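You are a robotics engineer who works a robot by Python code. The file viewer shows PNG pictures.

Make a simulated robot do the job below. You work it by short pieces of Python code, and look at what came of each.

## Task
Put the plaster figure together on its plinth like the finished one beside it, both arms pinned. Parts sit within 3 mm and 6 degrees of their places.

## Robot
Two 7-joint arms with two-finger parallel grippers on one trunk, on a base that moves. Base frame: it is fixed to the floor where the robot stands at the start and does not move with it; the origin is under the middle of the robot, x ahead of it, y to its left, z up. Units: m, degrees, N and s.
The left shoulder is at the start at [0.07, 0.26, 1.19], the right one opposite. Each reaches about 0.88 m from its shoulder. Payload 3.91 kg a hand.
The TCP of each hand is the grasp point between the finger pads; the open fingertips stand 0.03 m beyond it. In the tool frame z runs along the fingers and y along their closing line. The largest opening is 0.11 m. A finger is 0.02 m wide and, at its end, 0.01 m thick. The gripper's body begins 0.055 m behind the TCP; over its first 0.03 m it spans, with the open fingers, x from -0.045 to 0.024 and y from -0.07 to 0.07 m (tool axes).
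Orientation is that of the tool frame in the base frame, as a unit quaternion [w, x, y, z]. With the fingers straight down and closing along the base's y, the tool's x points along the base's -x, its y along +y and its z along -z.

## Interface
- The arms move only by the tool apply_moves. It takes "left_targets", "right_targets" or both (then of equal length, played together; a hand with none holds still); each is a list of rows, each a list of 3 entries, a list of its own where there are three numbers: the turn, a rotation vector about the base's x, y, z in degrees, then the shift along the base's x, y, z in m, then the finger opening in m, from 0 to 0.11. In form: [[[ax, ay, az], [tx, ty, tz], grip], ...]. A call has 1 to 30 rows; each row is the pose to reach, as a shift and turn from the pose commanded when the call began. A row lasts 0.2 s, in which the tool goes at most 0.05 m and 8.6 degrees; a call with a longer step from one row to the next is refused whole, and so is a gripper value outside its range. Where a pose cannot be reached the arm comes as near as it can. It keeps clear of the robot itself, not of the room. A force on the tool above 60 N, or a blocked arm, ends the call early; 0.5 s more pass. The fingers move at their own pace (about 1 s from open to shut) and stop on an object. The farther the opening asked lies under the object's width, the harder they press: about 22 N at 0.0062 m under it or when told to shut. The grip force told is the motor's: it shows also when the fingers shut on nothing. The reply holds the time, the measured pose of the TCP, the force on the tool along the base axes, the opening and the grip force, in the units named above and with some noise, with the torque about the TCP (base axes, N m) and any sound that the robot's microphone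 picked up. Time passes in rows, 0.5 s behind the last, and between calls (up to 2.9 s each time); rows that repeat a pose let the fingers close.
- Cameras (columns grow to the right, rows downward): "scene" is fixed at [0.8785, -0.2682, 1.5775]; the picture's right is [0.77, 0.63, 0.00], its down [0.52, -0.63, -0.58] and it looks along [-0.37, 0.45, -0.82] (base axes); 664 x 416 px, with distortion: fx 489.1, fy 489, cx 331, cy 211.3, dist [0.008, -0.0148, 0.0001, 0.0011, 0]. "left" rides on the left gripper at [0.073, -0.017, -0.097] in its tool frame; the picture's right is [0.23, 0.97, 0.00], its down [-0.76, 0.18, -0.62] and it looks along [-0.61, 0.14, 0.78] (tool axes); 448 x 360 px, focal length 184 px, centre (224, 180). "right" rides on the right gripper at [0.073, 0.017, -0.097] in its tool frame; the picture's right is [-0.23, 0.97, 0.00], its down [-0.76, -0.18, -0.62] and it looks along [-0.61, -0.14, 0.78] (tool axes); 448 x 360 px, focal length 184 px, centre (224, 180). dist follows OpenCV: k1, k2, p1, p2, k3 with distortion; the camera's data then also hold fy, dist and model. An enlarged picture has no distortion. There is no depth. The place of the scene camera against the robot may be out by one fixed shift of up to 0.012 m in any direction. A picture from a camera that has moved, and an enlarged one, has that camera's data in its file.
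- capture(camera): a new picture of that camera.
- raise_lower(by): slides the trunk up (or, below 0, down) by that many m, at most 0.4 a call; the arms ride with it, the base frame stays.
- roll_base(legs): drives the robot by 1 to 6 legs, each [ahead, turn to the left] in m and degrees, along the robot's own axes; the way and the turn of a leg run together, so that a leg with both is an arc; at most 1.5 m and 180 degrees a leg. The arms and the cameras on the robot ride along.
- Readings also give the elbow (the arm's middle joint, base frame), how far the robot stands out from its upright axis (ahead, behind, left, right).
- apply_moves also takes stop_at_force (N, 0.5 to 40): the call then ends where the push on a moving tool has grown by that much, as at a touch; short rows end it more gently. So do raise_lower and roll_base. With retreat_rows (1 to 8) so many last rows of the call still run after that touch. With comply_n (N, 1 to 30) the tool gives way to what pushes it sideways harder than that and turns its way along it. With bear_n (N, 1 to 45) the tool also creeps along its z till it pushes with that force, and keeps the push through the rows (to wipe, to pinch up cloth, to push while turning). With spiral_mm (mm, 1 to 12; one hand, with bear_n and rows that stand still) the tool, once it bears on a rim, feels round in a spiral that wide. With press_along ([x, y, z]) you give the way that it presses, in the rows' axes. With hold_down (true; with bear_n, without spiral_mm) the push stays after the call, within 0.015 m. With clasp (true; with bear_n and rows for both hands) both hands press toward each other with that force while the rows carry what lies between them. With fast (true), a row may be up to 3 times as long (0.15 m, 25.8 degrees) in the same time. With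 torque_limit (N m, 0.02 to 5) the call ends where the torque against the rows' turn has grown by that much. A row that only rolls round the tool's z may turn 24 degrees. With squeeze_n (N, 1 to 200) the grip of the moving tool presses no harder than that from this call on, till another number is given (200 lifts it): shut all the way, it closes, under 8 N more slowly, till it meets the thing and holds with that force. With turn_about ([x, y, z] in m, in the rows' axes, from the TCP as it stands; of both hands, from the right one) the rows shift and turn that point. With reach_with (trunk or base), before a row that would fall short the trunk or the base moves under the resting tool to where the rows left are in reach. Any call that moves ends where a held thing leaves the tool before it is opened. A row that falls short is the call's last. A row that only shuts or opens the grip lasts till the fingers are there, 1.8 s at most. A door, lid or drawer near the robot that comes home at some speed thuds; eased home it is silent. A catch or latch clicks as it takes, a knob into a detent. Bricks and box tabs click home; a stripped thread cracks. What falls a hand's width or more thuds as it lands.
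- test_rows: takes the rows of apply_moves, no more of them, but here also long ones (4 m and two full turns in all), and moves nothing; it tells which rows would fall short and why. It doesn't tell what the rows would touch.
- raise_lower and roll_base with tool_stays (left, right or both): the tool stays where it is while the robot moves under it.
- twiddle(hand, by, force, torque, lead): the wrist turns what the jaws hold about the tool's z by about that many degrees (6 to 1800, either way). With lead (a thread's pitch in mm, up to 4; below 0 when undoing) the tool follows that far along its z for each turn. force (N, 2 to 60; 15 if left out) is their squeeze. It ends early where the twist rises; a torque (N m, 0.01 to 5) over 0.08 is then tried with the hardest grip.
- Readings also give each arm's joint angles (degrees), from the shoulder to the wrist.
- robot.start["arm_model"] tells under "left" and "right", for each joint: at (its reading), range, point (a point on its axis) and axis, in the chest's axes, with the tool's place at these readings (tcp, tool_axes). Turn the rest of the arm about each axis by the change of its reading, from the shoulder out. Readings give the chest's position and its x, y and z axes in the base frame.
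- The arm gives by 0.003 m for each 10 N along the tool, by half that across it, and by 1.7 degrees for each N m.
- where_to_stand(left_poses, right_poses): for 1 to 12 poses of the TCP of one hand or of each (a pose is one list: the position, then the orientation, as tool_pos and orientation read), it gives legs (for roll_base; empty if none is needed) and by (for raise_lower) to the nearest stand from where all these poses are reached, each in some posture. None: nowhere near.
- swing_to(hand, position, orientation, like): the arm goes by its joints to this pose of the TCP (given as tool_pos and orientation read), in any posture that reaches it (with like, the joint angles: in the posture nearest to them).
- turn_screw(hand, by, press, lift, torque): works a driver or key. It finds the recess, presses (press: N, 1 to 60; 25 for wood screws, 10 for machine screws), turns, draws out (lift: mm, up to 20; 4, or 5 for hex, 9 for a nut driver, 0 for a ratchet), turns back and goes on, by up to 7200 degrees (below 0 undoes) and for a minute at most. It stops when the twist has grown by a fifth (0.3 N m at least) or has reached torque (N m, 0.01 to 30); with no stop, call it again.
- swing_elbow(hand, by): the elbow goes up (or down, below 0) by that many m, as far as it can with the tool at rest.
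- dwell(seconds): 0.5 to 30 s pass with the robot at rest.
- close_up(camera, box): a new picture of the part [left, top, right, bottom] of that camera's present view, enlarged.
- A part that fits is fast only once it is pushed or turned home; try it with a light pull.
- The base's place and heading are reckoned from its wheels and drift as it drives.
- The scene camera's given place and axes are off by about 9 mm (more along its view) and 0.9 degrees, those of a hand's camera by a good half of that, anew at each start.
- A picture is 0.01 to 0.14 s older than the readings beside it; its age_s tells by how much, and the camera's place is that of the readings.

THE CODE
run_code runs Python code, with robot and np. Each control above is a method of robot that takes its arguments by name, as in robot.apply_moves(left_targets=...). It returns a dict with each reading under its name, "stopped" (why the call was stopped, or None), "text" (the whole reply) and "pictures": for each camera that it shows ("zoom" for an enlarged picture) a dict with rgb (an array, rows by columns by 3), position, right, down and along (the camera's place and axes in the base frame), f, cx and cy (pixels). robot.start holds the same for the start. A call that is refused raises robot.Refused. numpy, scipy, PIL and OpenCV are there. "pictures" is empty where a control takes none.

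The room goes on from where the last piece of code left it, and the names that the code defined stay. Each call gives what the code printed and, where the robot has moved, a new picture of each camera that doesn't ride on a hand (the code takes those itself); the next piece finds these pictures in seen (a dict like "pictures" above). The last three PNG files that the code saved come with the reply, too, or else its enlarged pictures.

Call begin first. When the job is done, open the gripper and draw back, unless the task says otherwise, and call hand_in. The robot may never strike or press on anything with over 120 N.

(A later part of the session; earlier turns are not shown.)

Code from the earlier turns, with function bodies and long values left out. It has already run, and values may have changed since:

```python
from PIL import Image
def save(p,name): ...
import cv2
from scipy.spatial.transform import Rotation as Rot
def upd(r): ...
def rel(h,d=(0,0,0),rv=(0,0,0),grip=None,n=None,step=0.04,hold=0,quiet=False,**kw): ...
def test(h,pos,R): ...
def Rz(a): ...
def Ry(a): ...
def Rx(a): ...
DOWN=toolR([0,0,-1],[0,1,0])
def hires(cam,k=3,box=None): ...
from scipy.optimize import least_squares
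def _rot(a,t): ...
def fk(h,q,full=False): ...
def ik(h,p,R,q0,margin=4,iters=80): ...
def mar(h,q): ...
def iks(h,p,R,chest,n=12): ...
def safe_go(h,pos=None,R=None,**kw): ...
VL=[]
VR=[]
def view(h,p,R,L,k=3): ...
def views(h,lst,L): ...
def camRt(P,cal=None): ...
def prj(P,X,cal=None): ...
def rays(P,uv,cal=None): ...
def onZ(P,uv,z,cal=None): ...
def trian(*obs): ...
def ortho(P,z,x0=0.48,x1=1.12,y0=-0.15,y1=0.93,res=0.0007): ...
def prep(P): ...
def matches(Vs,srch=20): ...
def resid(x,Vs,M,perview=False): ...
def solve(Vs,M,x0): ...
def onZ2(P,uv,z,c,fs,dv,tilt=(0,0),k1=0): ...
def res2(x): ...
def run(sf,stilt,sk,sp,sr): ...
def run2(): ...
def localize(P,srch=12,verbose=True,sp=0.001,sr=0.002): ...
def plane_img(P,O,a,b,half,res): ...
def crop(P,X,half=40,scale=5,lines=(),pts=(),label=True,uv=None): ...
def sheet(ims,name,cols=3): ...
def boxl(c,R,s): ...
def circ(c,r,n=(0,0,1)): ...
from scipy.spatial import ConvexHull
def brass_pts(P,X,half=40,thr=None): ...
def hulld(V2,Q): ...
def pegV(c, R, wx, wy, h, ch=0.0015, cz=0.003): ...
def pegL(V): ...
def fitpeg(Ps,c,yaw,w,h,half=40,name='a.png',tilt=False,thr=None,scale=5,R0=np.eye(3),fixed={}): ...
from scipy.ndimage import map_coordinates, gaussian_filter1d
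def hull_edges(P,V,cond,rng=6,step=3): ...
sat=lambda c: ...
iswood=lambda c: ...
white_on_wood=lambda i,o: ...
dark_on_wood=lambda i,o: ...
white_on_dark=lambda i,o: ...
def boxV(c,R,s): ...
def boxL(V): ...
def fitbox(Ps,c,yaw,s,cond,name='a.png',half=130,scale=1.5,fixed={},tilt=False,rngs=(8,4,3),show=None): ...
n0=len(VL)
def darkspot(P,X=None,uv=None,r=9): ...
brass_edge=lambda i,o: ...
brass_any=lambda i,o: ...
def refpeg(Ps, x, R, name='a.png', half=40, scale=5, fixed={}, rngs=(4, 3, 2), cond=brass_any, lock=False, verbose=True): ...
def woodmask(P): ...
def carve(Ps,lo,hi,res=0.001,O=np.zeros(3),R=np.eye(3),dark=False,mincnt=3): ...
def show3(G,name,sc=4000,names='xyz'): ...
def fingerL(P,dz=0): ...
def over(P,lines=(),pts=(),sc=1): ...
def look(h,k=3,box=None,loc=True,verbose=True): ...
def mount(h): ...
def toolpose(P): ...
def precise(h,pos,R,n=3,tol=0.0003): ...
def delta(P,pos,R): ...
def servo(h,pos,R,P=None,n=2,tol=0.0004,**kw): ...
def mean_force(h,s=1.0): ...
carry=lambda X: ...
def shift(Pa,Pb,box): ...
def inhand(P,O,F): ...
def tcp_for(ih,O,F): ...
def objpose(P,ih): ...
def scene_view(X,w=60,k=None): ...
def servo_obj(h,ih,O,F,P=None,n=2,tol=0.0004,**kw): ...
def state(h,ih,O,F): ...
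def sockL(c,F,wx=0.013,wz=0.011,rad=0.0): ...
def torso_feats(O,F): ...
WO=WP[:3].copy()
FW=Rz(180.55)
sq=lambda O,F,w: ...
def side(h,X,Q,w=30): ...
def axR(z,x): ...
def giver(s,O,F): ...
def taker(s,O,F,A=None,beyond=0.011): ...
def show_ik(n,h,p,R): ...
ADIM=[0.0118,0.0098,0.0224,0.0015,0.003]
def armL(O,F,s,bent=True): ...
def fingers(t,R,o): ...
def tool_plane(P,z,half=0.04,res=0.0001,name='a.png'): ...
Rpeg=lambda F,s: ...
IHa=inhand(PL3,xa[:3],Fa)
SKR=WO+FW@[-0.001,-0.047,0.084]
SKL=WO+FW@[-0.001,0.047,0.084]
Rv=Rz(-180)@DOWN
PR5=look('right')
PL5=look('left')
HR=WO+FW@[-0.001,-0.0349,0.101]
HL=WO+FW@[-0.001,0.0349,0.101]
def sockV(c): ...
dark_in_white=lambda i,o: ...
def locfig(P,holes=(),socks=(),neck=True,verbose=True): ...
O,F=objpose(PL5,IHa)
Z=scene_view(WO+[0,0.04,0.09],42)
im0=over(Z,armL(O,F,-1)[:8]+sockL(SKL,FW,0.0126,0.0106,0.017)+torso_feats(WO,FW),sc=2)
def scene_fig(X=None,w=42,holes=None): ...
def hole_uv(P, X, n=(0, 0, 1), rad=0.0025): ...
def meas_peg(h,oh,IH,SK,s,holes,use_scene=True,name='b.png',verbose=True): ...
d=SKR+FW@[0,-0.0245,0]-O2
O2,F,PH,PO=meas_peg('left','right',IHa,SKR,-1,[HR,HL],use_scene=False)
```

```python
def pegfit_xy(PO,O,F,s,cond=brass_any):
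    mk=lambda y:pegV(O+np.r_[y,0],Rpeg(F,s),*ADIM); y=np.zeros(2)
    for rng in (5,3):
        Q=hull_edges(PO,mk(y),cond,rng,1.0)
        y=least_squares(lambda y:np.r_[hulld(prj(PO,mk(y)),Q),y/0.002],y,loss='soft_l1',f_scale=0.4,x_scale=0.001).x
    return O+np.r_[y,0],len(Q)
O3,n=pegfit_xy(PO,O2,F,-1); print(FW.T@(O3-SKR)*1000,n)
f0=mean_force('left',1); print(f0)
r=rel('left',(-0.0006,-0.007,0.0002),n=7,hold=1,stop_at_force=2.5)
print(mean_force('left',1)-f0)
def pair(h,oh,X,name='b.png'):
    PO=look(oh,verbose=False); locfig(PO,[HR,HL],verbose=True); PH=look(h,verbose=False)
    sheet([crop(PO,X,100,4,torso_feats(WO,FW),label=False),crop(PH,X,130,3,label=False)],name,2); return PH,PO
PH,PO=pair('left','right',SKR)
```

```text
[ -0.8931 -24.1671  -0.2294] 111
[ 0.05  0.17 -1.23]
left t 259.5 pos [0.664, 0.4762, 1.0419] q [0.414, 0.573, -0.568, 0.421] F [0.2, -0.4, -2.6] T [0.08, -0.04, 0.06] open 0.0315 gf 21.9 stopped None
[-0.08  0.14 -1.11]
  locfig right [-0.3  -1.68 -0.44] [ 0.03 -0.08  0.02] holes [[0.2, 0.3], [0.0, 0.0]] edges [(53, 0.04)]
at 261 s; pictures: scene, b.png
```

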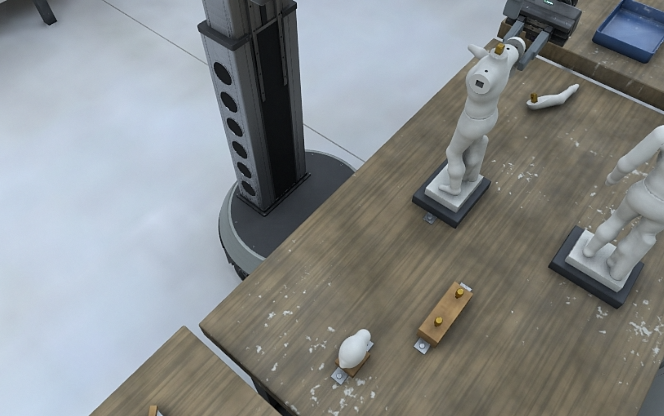

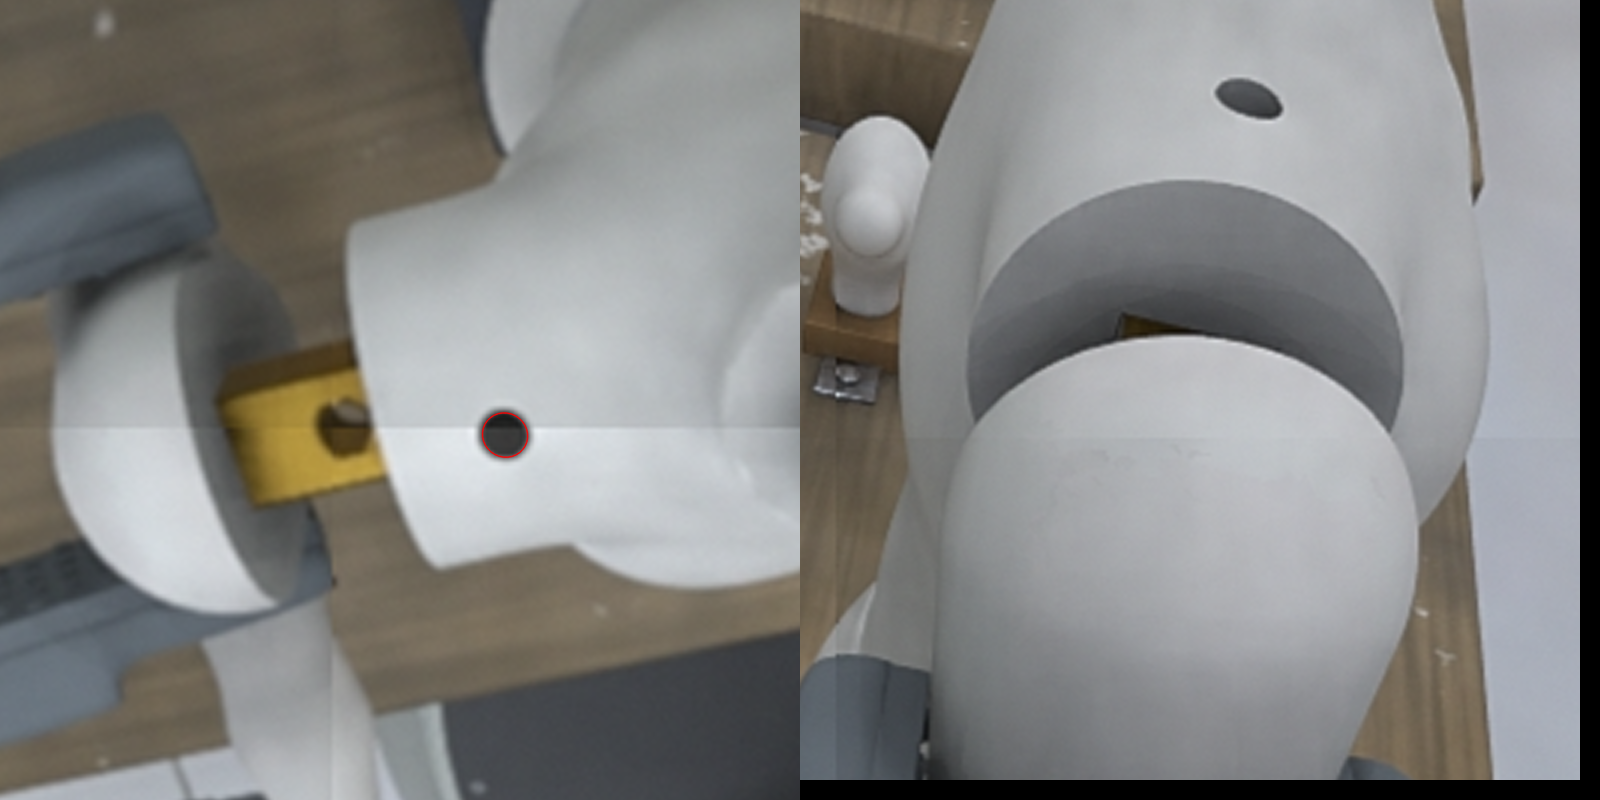

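```python
r=rel('left',(0,-0.013,-0.0002),n=13,hold=1,stop_at_force=2.5)
print(mean_force('left',1)-f0)
PH,PO=pair('left','right',SKR)
```

```text
left t 263.5 pos [0.664, 0.4643, 1.0403] q [0.415, 0.573, -0.568, 0.421] F [-0.3, 0.8, -1.9] T [0.07, -0.02, -0.02] open 0.0315 gf 21.7 stopped None
[-0.04 -0.04 -0.82]
  locfig right [-0.47 -2.16 -0.47] [ 0.07 -0.1   0.03] holes [[0.1, 0.3], [-0.1, -0.0]] edges [(53, 0.01)]
at 265 s; pictures: scene, b.png
```

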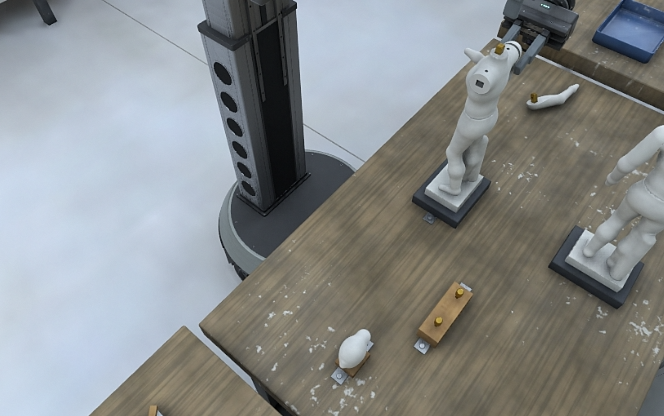

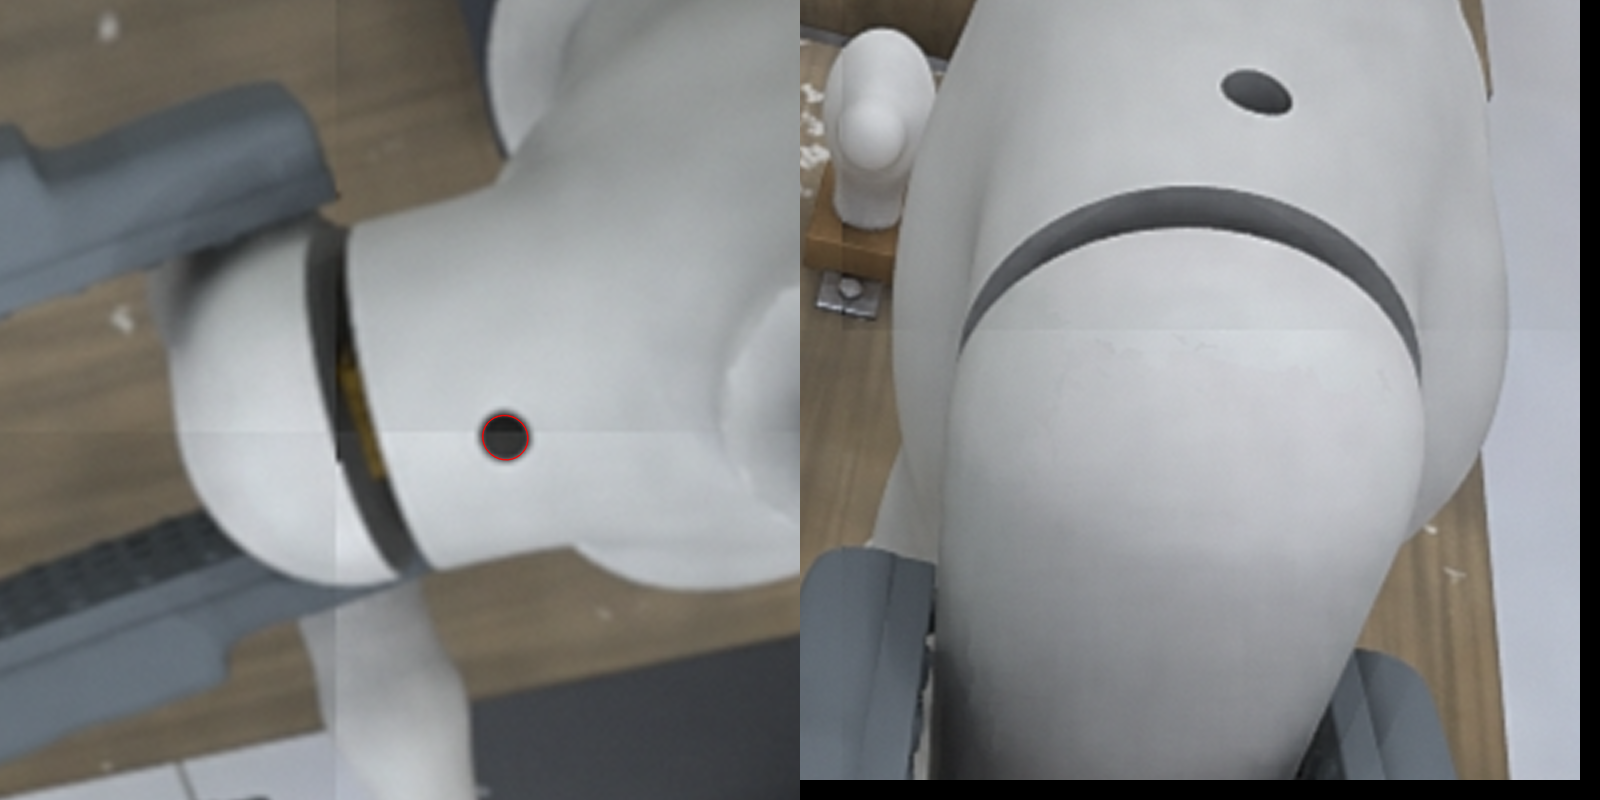

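```python
r=rel('left',(0,-0.0047,-0.0001),n=8,hold=1,stop_at_force=2.5)
print(mean_force('left',1)-f0)
PH,PO=pair('left','right',SKR)
```

```text
left t 267.1 pos [0.6647, 0.4599, 1.0413] q [0.414, 0.573, -0.569, 0.419] F [-0.4, 1.6, -2.3] T [0.1, -0.01, 0.0] open 0.0315 gf 21.8 stopped None
[-0.36  0.84 -1.24]
  locfig right [-0.78 -0.47 -0.37] [-0.09 -0.14  0.04] holes [[0.2, 0.7], [-0.0, -0.3]] edges [(53, 0.23)]
at 268 s; pictures: scene, b.png
```

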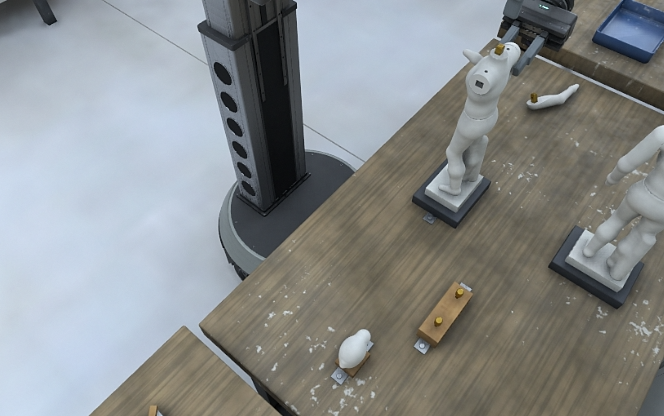

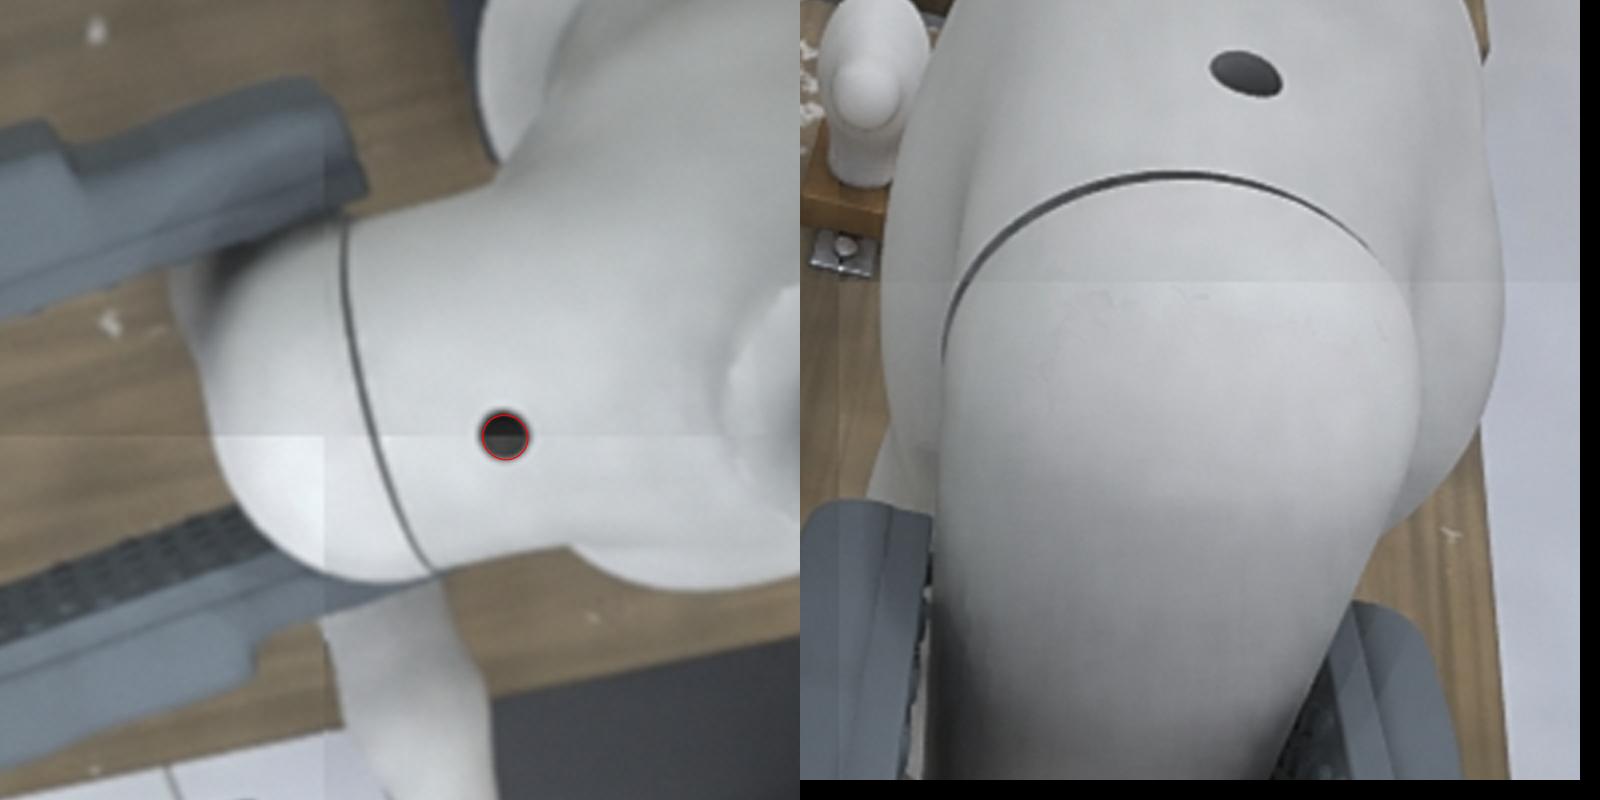

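```python
rel('left',grip=0.037,n=1)
PH,PO=pair('left','right',SKR,'a.png')
```

```text
left t 269.1 pos [0.6644, 0.4594, 1.0414] q [0.416, 0.57, -0.569, 0.423] F [0.5, -0.7, -0.2] T [0.0, 0.02, 0.0] open 0.0374 gf 0.0 stopped None
  locfig right [-0.82 -1.2  -0.47] [-0.01 -0.14  0.04] holes [[0.0, 0.8], [-0.2, -0.2]] edges [(53, 0.24)]
at 269 s; pictures: scene, a.png
```

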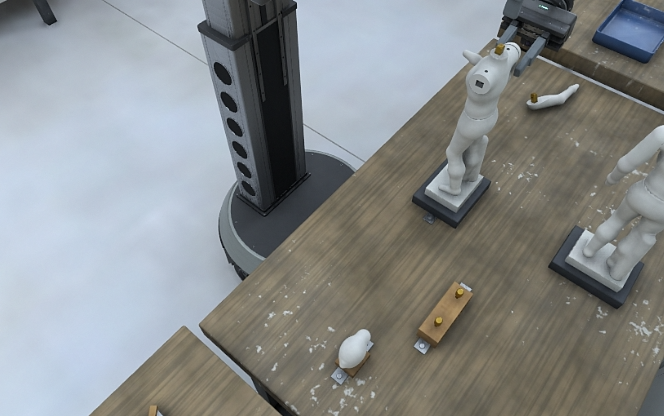

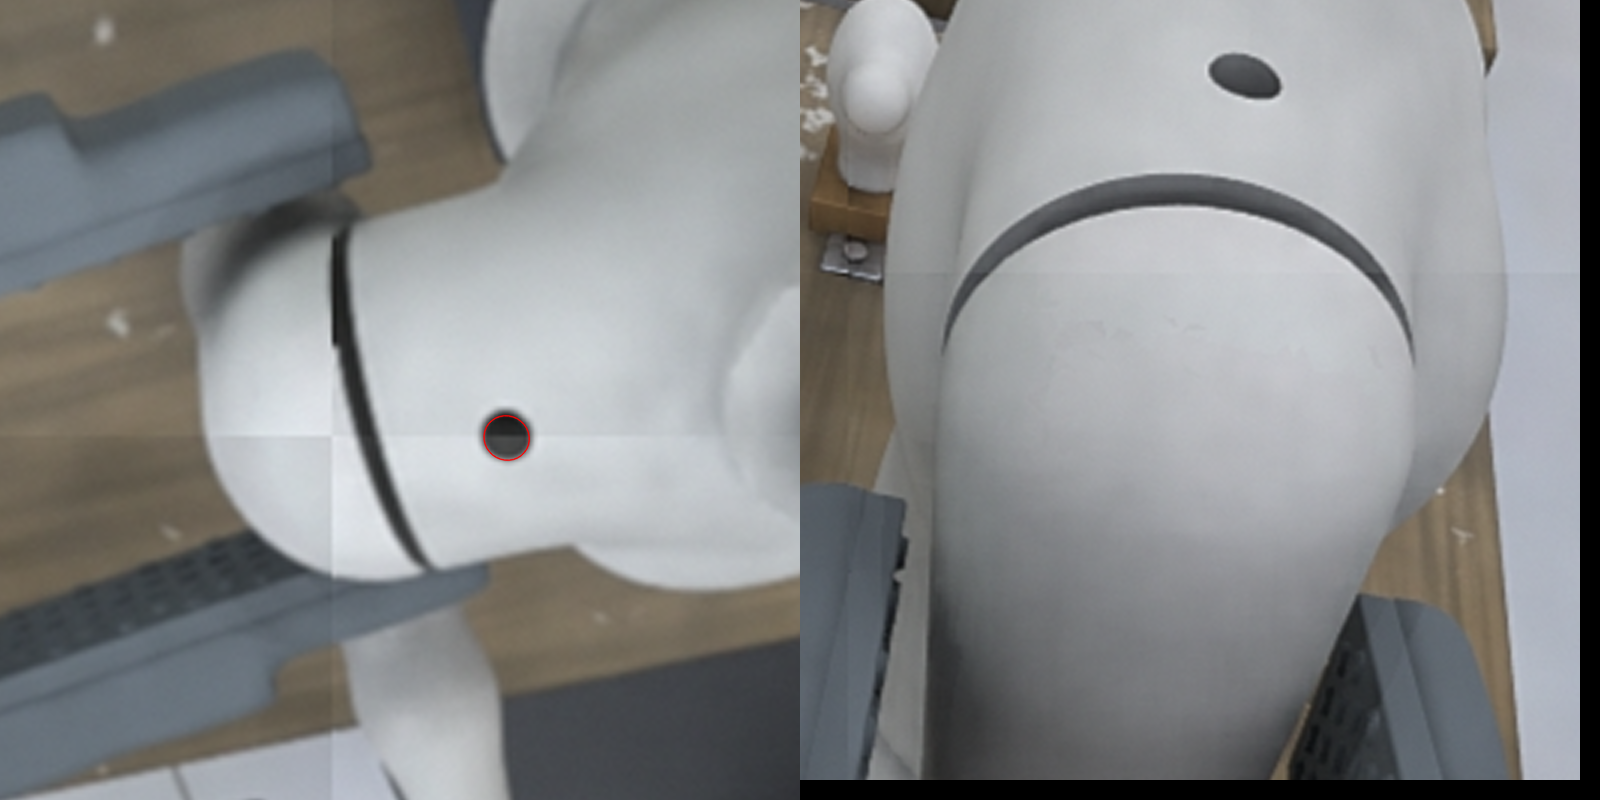

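```python
def gap(h='left',SK=SKR,s=-1):
    top=SK+FW@[0,0,0.0172]
    P=PH; u,v=prj(P,top)/3
    z=robot.close_up(camera=h,box=[float(u-20),float(v-16),float(u+20),float(v+16)])['pictures']['zoom']
    g=z['rgb'].astype(float).mean(2)[:,214:234].mean(1); dark=g<(np.median(g)+g.min())/2
    return int(dark.sum()),np.where(dark)[0][[0,-1]].tolist(),z
for dt in (0,2,5,15):
    if dt: upd(robot.dwell(seconds=dt))
    n,e,z=gap(); print(dt,n,e,z['f'])
    if dt==0: n0=n
    if n>n0+6: break
save(z,'a.png')
```

```text
0 74 [16, 207] 2056.3
2 75 [16, 207] 2056.3
5 76 [16, 207] 2056.3
15 71 [16, 207] 2056.3
at 291 s; pictures: scene, a.png
```

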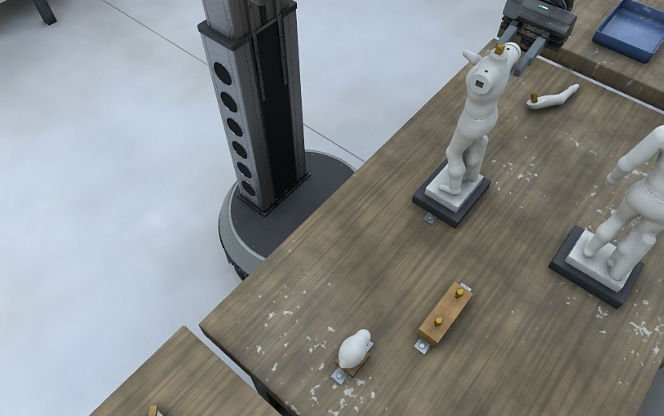

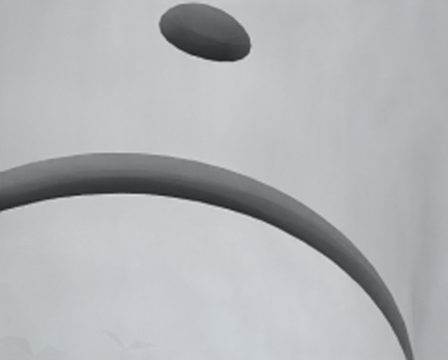

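```python
rel('left',grip=0.05,n=1,quiet=True)
rel('left',(0,0.06,0.01),n=6,stop_at_force=2.5)
r=safe_go('right',HR+[-0.073,0.017,0.07],Rv,step=0.02); print(r['right_joint angles'])
def downhole(H,holes,name='a.png',h='right',iters=2):
    for it in range(iters+1):
        P=look(h,verbose=False); locfig(P,holes,verbose=False); c=camRt(P)[1]; e=(H-c); print('cam off',e)
        if np.linalg.norm(e[:2])<0.003 or it==iters: break
        rel(h,(e[0],e[1],0),n=2,hold=1,quiet=True)
    zs=[side(h,H,P,w=6) for i in range(4)]
    im=np.mean([plane_img(z,H,[0,1,0],[1,0,0],0.004,0.00002) for z in zs],0)
    big=side(h,H,P,w=30)
    e=np.clip((im-im.min())/(np.percentile(im,35)-im.min()+20)*255,0,255).astype(np.uint8)
    sheet([im.astype(np.uint8),e,big['rgb']],name); return P
P=downhole(HR,[HR,HL])
```

```text
left t 294.6 pos [0.6637, 0.5176, 1.0529] q [0.416, 0.57, -0.569, 0.423] F [0.0, -0.6, -0.7] T [0.03, 0.01, 0.04] open 0.0501 gf 0.0 stopped None
right t 296.2 pos [0.5911, 0.4334, 1.1497] q [-0.001, 1.0, 0.001, 0.002] F [0.4, -0.7, -0.9] T [0.02, -0.01, 0.0] open 0.05 gf 0.1 stopped None
[123.0, -6.5, -105.0, 106.0, -62.3, 26.1, 24.8]
cam off [ 0.0013 -0.0016 -0.168 ]
at 296 s; pictures: scene, a.png
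```

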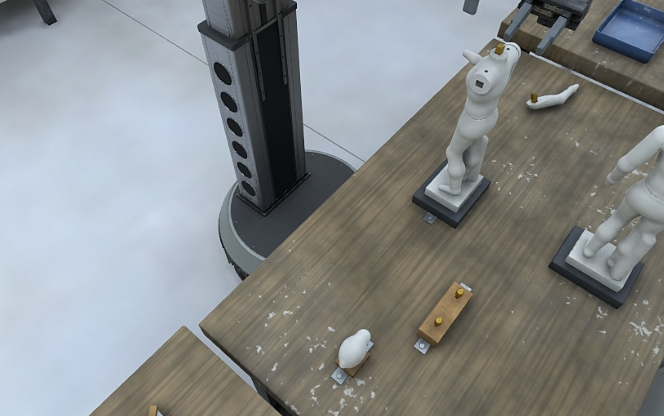

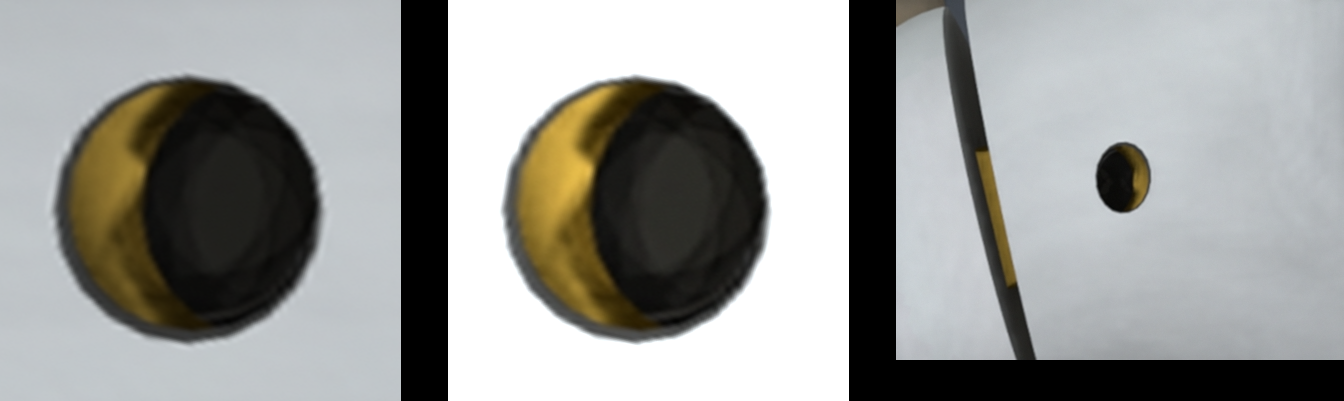

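```python
rel('right',(0,0,0.05),n=3,quiet=True)
r=safe_go('right',[0.64,0.20,1.18],Rz(-220)@DOWN,step=0.03,quiet=True)
r=safe_go('right',[0.76,0.14,0.98],Rz(-270)@DOWN,step=0.03); print(r['right_joint angles'])
p1=trian((VR[2],815,242),(VR[4],429,197),(VR[6],654,537))[0]; p2=trian((VR[2],824,351),(VR[4],528,140),(VR[6],602,488))[0]; print(p1,p2)
for p in (p1,p2): print(test('right',p+[0,0,0.02],Rz(-270)@DOWN))
```

```text
right t 302.4 pos [0.7607, 0.1403, 0.9795] q [0.001, -0.706, 0.708, 0.001] F [-0.3, 0.0, -0.1] T [0.02, -0.02, -0.05] open 0.05 gf 0.0 stopped None
[101.1, 26.3, -121.8, 89.0, -63.2, 10.4, 62.6]
[0.8065 0.1673 0.7764] [0.8064 0.0975 0.7781]
every row is in reach
every row is in reach
at 302 s; pictures: scene
```

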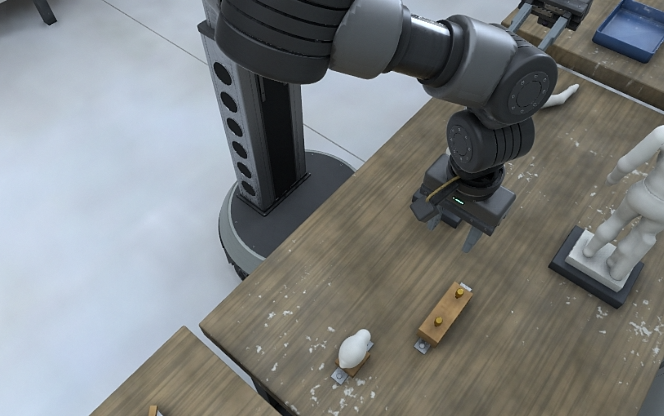

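```python
RP=Rz(-269.5)@DOWN
r=safe_go('right',[0.78,0.13,0.87],Rz(-320)@Ry(-10)@DOWN,step=0.03); upd(robot.dwell(seconds=0.5)); Pa=look('right')
r=safe_go('right',p1+[0,0,0.05],RP,step=0.02); upd(robot.dwell(seconds=0.5)); Pb=look('right'); print(r['right_joint angles'])
def cylV(top,ax,r,h,ch=0.001):
    ax=np.array(ax,float); ax/=np.linalg.norm(ax); top=np.array(top)
    return np.array(circ(top,r-ch,ax)[:-1]+circ(top-ax*ch,r,ax)[:-1]+circ(top-ax*(h-ch),r,ax)[:-1]+circ(top-ax*h,r-ch,ax)[:-1])
def cylL(V): V=V.reshape(4,32,3); return [np.r_[v,v[:1]] for v in V[[0,2]]]
anyedge=lambda i,o: sat(i)>0.6 and sat(i)>sat(o)+0.15
def fitcyl(Ps,top,r,h,ax=(0,0,1),name='a.png',lock=False,half=45,scale=4.4,cond=anyedge,rngs=(6,4,2),sa=0.03):
    y0=np.r_[top,ax[0],ax[1],r,h]; sig=np.r_[[0.01]*3,sa,sa,[1e-6 if lock else 0.003]*2]; y=y0.copy()
    mk=lambda y:cylV(y[:3],[y[3],y[4],1],y[5],y[6])
    def edges(P,V,rng):
        # sample the outline at equal steps
        V2=prj(P,V); hv=V2[ConvexHull(V2).vertices]; hv=np.r_[hv,hv[:1]]; L=np.r_[0,np.cumsum(np.linalg.norm(np.diff(hv,axis=0),axis=1))]
        ts=np.linspace(0,L[-1],60,endpoint=False); at=lambda t:np.c_[np.interp(t%L[-1],L,hv[:,0]),np.interp(t%L[-1],L,hv[:,1])]
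        q=at(ts); d=at(ts+1.5)-at(ts-1.5); d/=np.linalg.norm(d,axis=1)[:,None]; n=np.c_[d[:,1],-d[:,0]]; n*=np.sign(((q-q.mean(0))*n).sum(1))[:,None]
        if 'f32' not in P: P['f32']=P['rgb'].astype(np.float32)
        s=np.arange(-rng-3,rng+3.01,0.25); out=[]
        for a,b in zip(q,n):
            Q=(a+s[:,None]*b).astype(np.float32); pr=cv2.remap(P['f32'],Q[None,:,0].copy(),Q[None,:,1].copy(),cv2.INTER_LINEAR)[0]
            g=np.abs(gaussian_filter1d(pr[:,2],3,order=1)); g[:12]=0; g[-12:]=0; i=int(np.argmax(g))
            if g[i]>0.8 and 12<i<len(s)-13 and cond(pr[i-12],pr[i+12]): out.append(a+s[i]*b)
        return np.array(out).reshape(-1,2)
    for rng in rngs:
        obs=[(P,edges(P,mk(y),int(np.ceil(rng*min(2,P['f']/551))))) for P in Ps]; obs=[o for o in obs if len(o[1])>5]
        f=lambda y:np.concatenate([hulld(prj(P,mk(y)),Q) for P,Q in obs]+[(y-y0)/sig])
        y=least_squares(f,y,loss='soft_l1',f_scale=0.4,x_scale=np.r_[[0.001]*3,0.02,0.02,0.001,0.001]).x
    print('top',y[:3],'lean',np.degrees(y[3:5]).round(2),'r,h',(y[5:]*1000).round(2),[(len(Q),round(float(np.median(np.abs(hulld(prj(P,mk(y)),Q)))),2)) for P,Q in obs])
    if name: sheet([crop(P,y[:3]-[0,0,0.01],half,scale,cylL(mk(y))) for P,Q in obs[:6]],name)
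    return y
c1=fitcyl([Pa,Pb,VR[2],VR[4],VR[6],VL[3]],p1+[0,0,0.001],0.006,0.013)
c2=fitcyl([Pa,Pb,VR[2],VR[4],VR[6],VL[3]],p2,0.006,0.013,name='b.png')
```

```text
right t 304.6 pos [0.7783, 0.1296, 0.8699] q [0.082, -0.341, 0.936, 0.03] F [-0.1, -0.5, -0.2] T [0.0, -0.02, -0.01] open 0.05 gf 0.0 stopped None
localize n 25 px 0.12 fix [-0.09 -0.38 -0.02] [-0.01  0.01 -0.09]
right t 307.4 pos [0.8064, 0.1677, 0.8284] q [0.001, 0.71, -0.705, 0.0] F [0.2, -0.1, -0.1] T [0.04, 0.0, 0.02] open 0.05 gf 0.0 stopped None
localize n 4 px 0.1 fix [ 0.78 -1.34  1.3 ] [-0.02 -0.01  0.02]
[81.1, 11.4, -127.5, 54.7, -52.1, 13.9, 50.8]
top [0.8063 0.1672 0.7794] lean [ 0.93 -1.45] r,h [ 6.24 14.07] [(53, 0.32), (51, 0.21), (54, 0.36), (48, 0.26), (55, 0.23), (56, 0.13)]
top [0.8067 0.0974 0.7792] lean [ 0.56 -2.24] r,h [ 6.12 14.3 ] [(54, 0.51), (58, 0.59), (55, 0.25), (58, 0.49), (53, 0.21), (56, 0.45)]
at 308 s; pictures: scene, a.png, b.png
```

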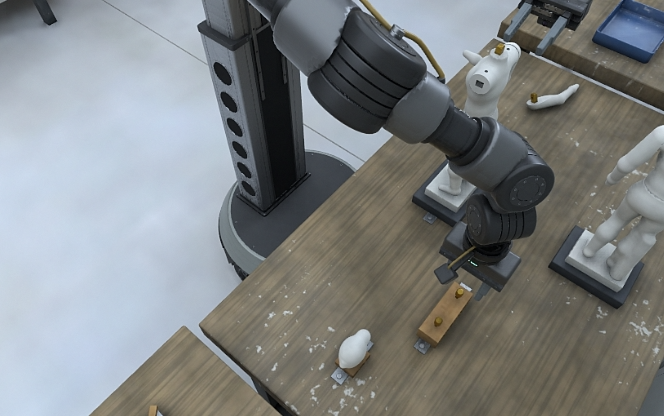

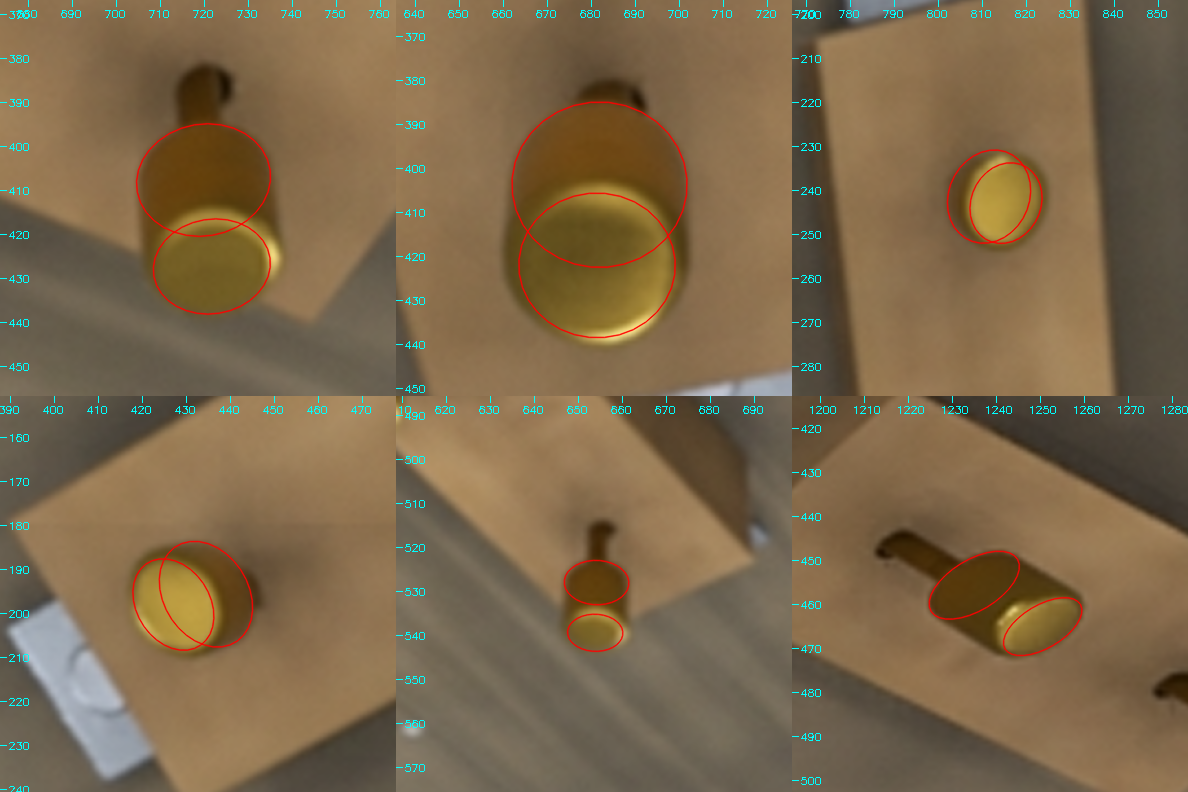

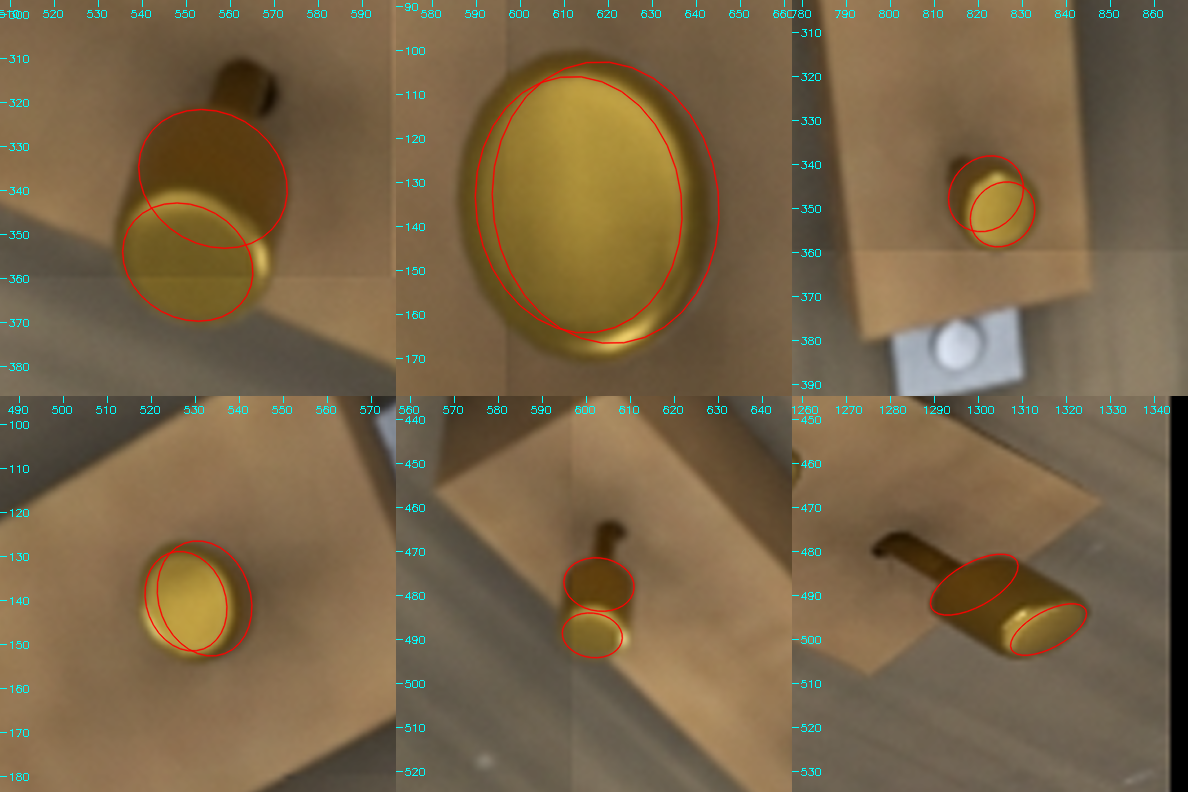

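```python
rel('right',grip=0.03,n=1,quiet=True)
gp=c1[:3]+[-0.0002,0.0002,0.0145]
def servo_feat(h,pos,R,feat,n=2,tol=0.0005):
    # camera fix from the table plus a known cylinder head
    for i in range(n+1):
        P=look(h,verbose=False); feat(P)
        d,rv=delta(P,pos,R); print('  err mm',(d*1000).round(2),'deg',rv.round(2))
        if np.linalg.norm(d)<tol or i==n: break
        r=rel(h,d,rv,quiet=True,hold=1,step=0.01,stop_at_force=3)
        if r['stopped']: break
    return P
import io,contextlib
def pinfix(c):
    def feat(P):
        with contextlib.redirect_stdout(io.StringIO()):
            y=fitcyl([P],c[:3],c[5],c[6],ax=(c[3],c[4],1),name=None,lock=True,sa=1e-6)
        o,d=rays(P,prj(P,y[:3]-[0,0,0.007])); X=c[:3]-[0,0,0.007]
        miss=(o+d*((X-o)@d))-X; P['fix'][:3]-=miss
    return feat
P=servo_feat('right',gp,RP,pinfix(c1),n=3)
Image.fromarray(crop(P,c1[:3],130,3,cylL(cylV(c1[:3],[c1[3],c1[4],1],c1[5],c1[6])))).save('a.png')
P0=P
```

```text
err mm [ -0.38  -1.28 -34.86] deg [-0.03 -0.28  0.09]
  err mm [-0.21  0.86 -0.06] deg [-0.17 -0.22 -0.01]
  err mm [ 0.3   0.01 -0.44] deg [0.37 0.07 0.09]
  err mm [ 0.78 -0.35  0.33] deg [0.   0.35 0.02]
at 312 s; pictures: scene, a.png
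```

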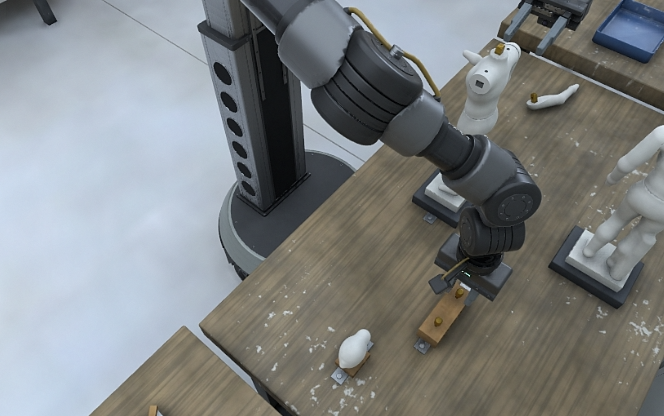

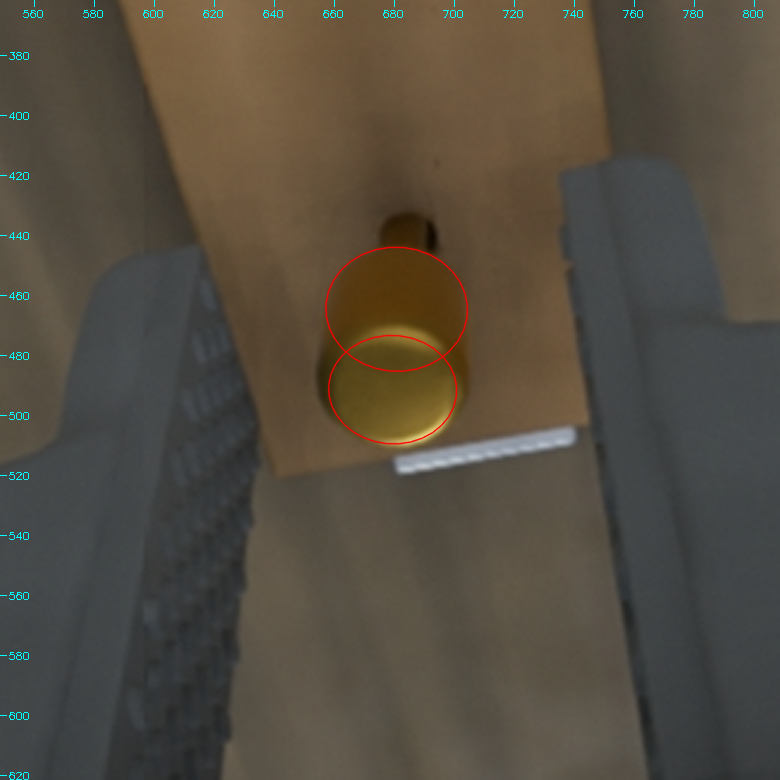

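```python
rel('right',grip=0.017,n=1,quiet=True); rel('right',grip=0.0,n=1,hold=2); print(mean_force('right'))
r=rel('right',(0,0,0.045),n=9,hold=1,stop_at_force=5); print(mean_force('right'))
P=look('right'); t,R=toolpose(P)
Z=scene_view(t+[0,0,-0.045],22); Image.fromarray(over(Z,sc=2)).save('b.png')
Image.fromarray(crop(P,t+[0,0,-0.035],130,3)).save('a.png')
```

```text
right t 313.4 pos [0.8054, 0.1669, 0.7926] q [-0.002, 0.71, -0.704, 0.002] F [-1.0, -0.5, -0.2] T [0.0, 0.07, 0.03] open 0.0117 gf 21.5 stopped None
[-1.21 -0.01  0.16]
right t 316.6 pos [0.8062, 0.168, 0.838] q [-0.002, 0.71, -0.704, 0.003] F [0.3, -0.1, 0.1] T [-0.03, -0.04, -0.01] open 0.0117 gf 21.9 stopped None
[ 0.06  0.05 -0.04]
localize n 8 px 0.1 fix [-0.56 -1.18  1.07] [0.01 0.02 0.04]
at 318 s; pictures: scene, b.png, a.png
```

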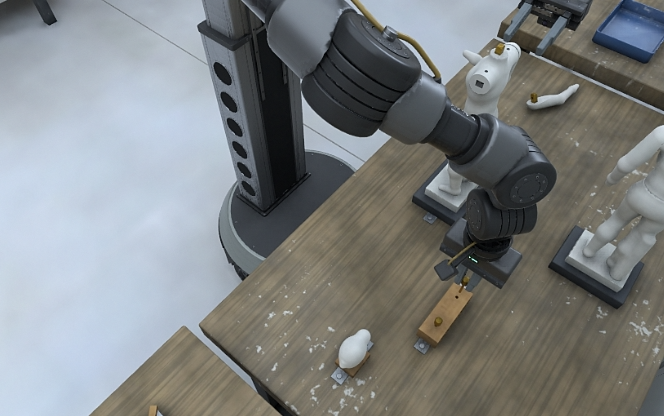

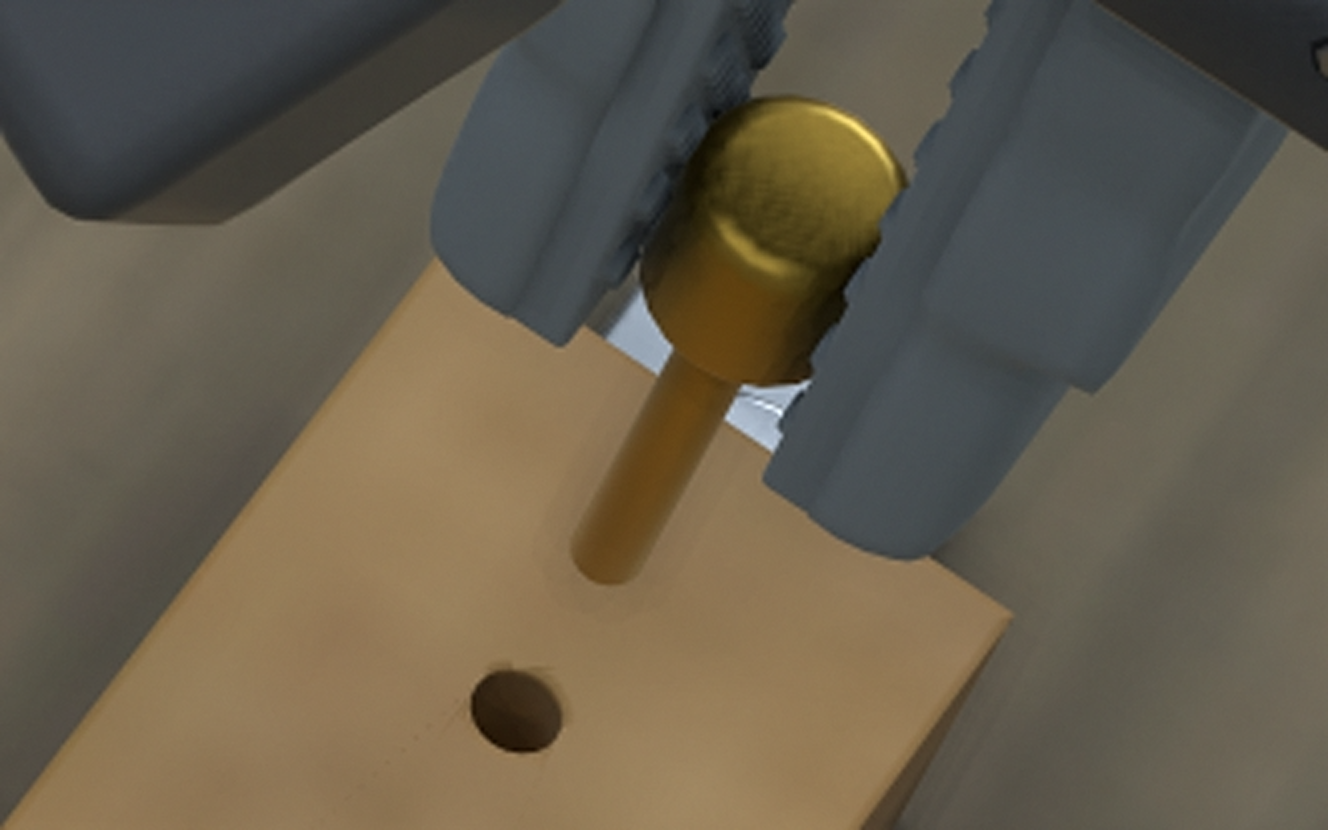

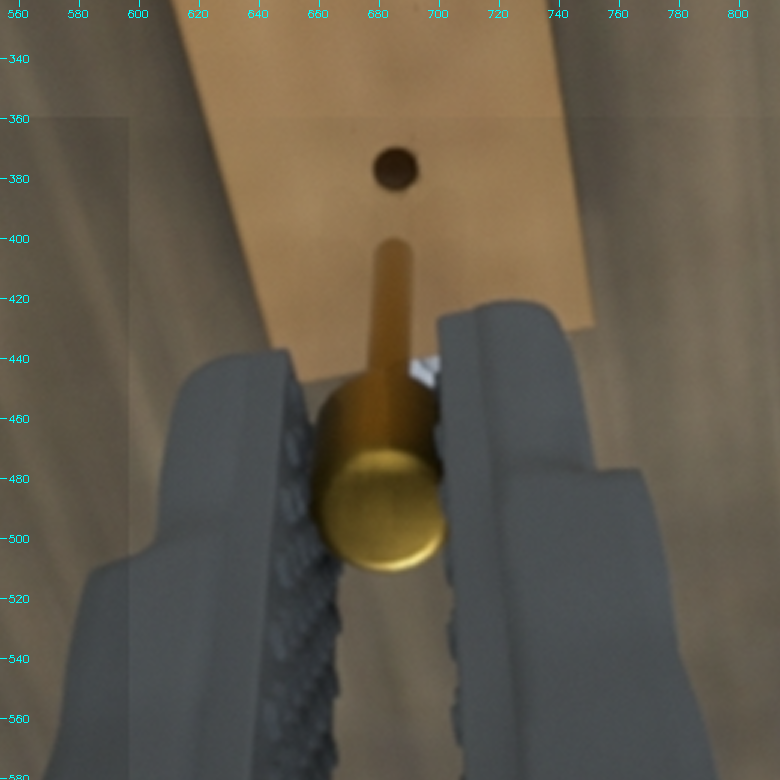

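```python
r=safe_go('right',[0.78,0.17,1.0],RP,step=0.03,quiet=True)
r=safe_go('right',[0.70,0.22,1.20],RP,step=0.03,quiet=True)
print(test('right',HR+[0,0,0.09],RP))
r=safe_go('right',[0.665,0.40,1.20],RP,step=0.02)
r=safe_go('right',HR+[0,0,0.085],RP,step=0.01); print(r['right_joint angles'],r['right_elbow'])
upd(robot.dwell(seconds=0.5))
PR=look('right'); PLf=look('left')
Z=scene_view(HR+[0,0,0.025],35)
save(PR,'a.png'); save(PLf,'b.png'); Image.fromarray(over(Z,torso_feats(WO,FW),sc=2)).save('c.png')
```

```text
every row is in reach
right t 323.9 pos [0.6649, 0.3999, 1.1992] q [0.001, 0.709, -0.705, 0.0] F [0.0, 0.0, 0.2] T [0.01, -0.02, 0.03] open 0.0117 gf 22.2 stopped None
right t 325.1 pos [0.6649, 0.4192, 1.1644] q [0.001, 0.709, -0.705, 0.0] F [0.6, 0.0, 0.7] T [0.0, 0.02, -0.01] open 0.0117 gf 22.1 stopped None
[120.5, -4.9, -108.2, 92.1, -67.8, 29.6, 97.8] [0.587, 0.1916, 1.4856]
localize n 15 px 0.09 fix [ 0.01 -0.68 -0.44] [-0.1   0.08 -0.02]
localize n 9 px 0.06 fix [ 0.34 -0.65  0.3 ] [-0.02 -0.04 -0.05]
at 326 s; pictures: scene, a.png, b.png, c.png
```

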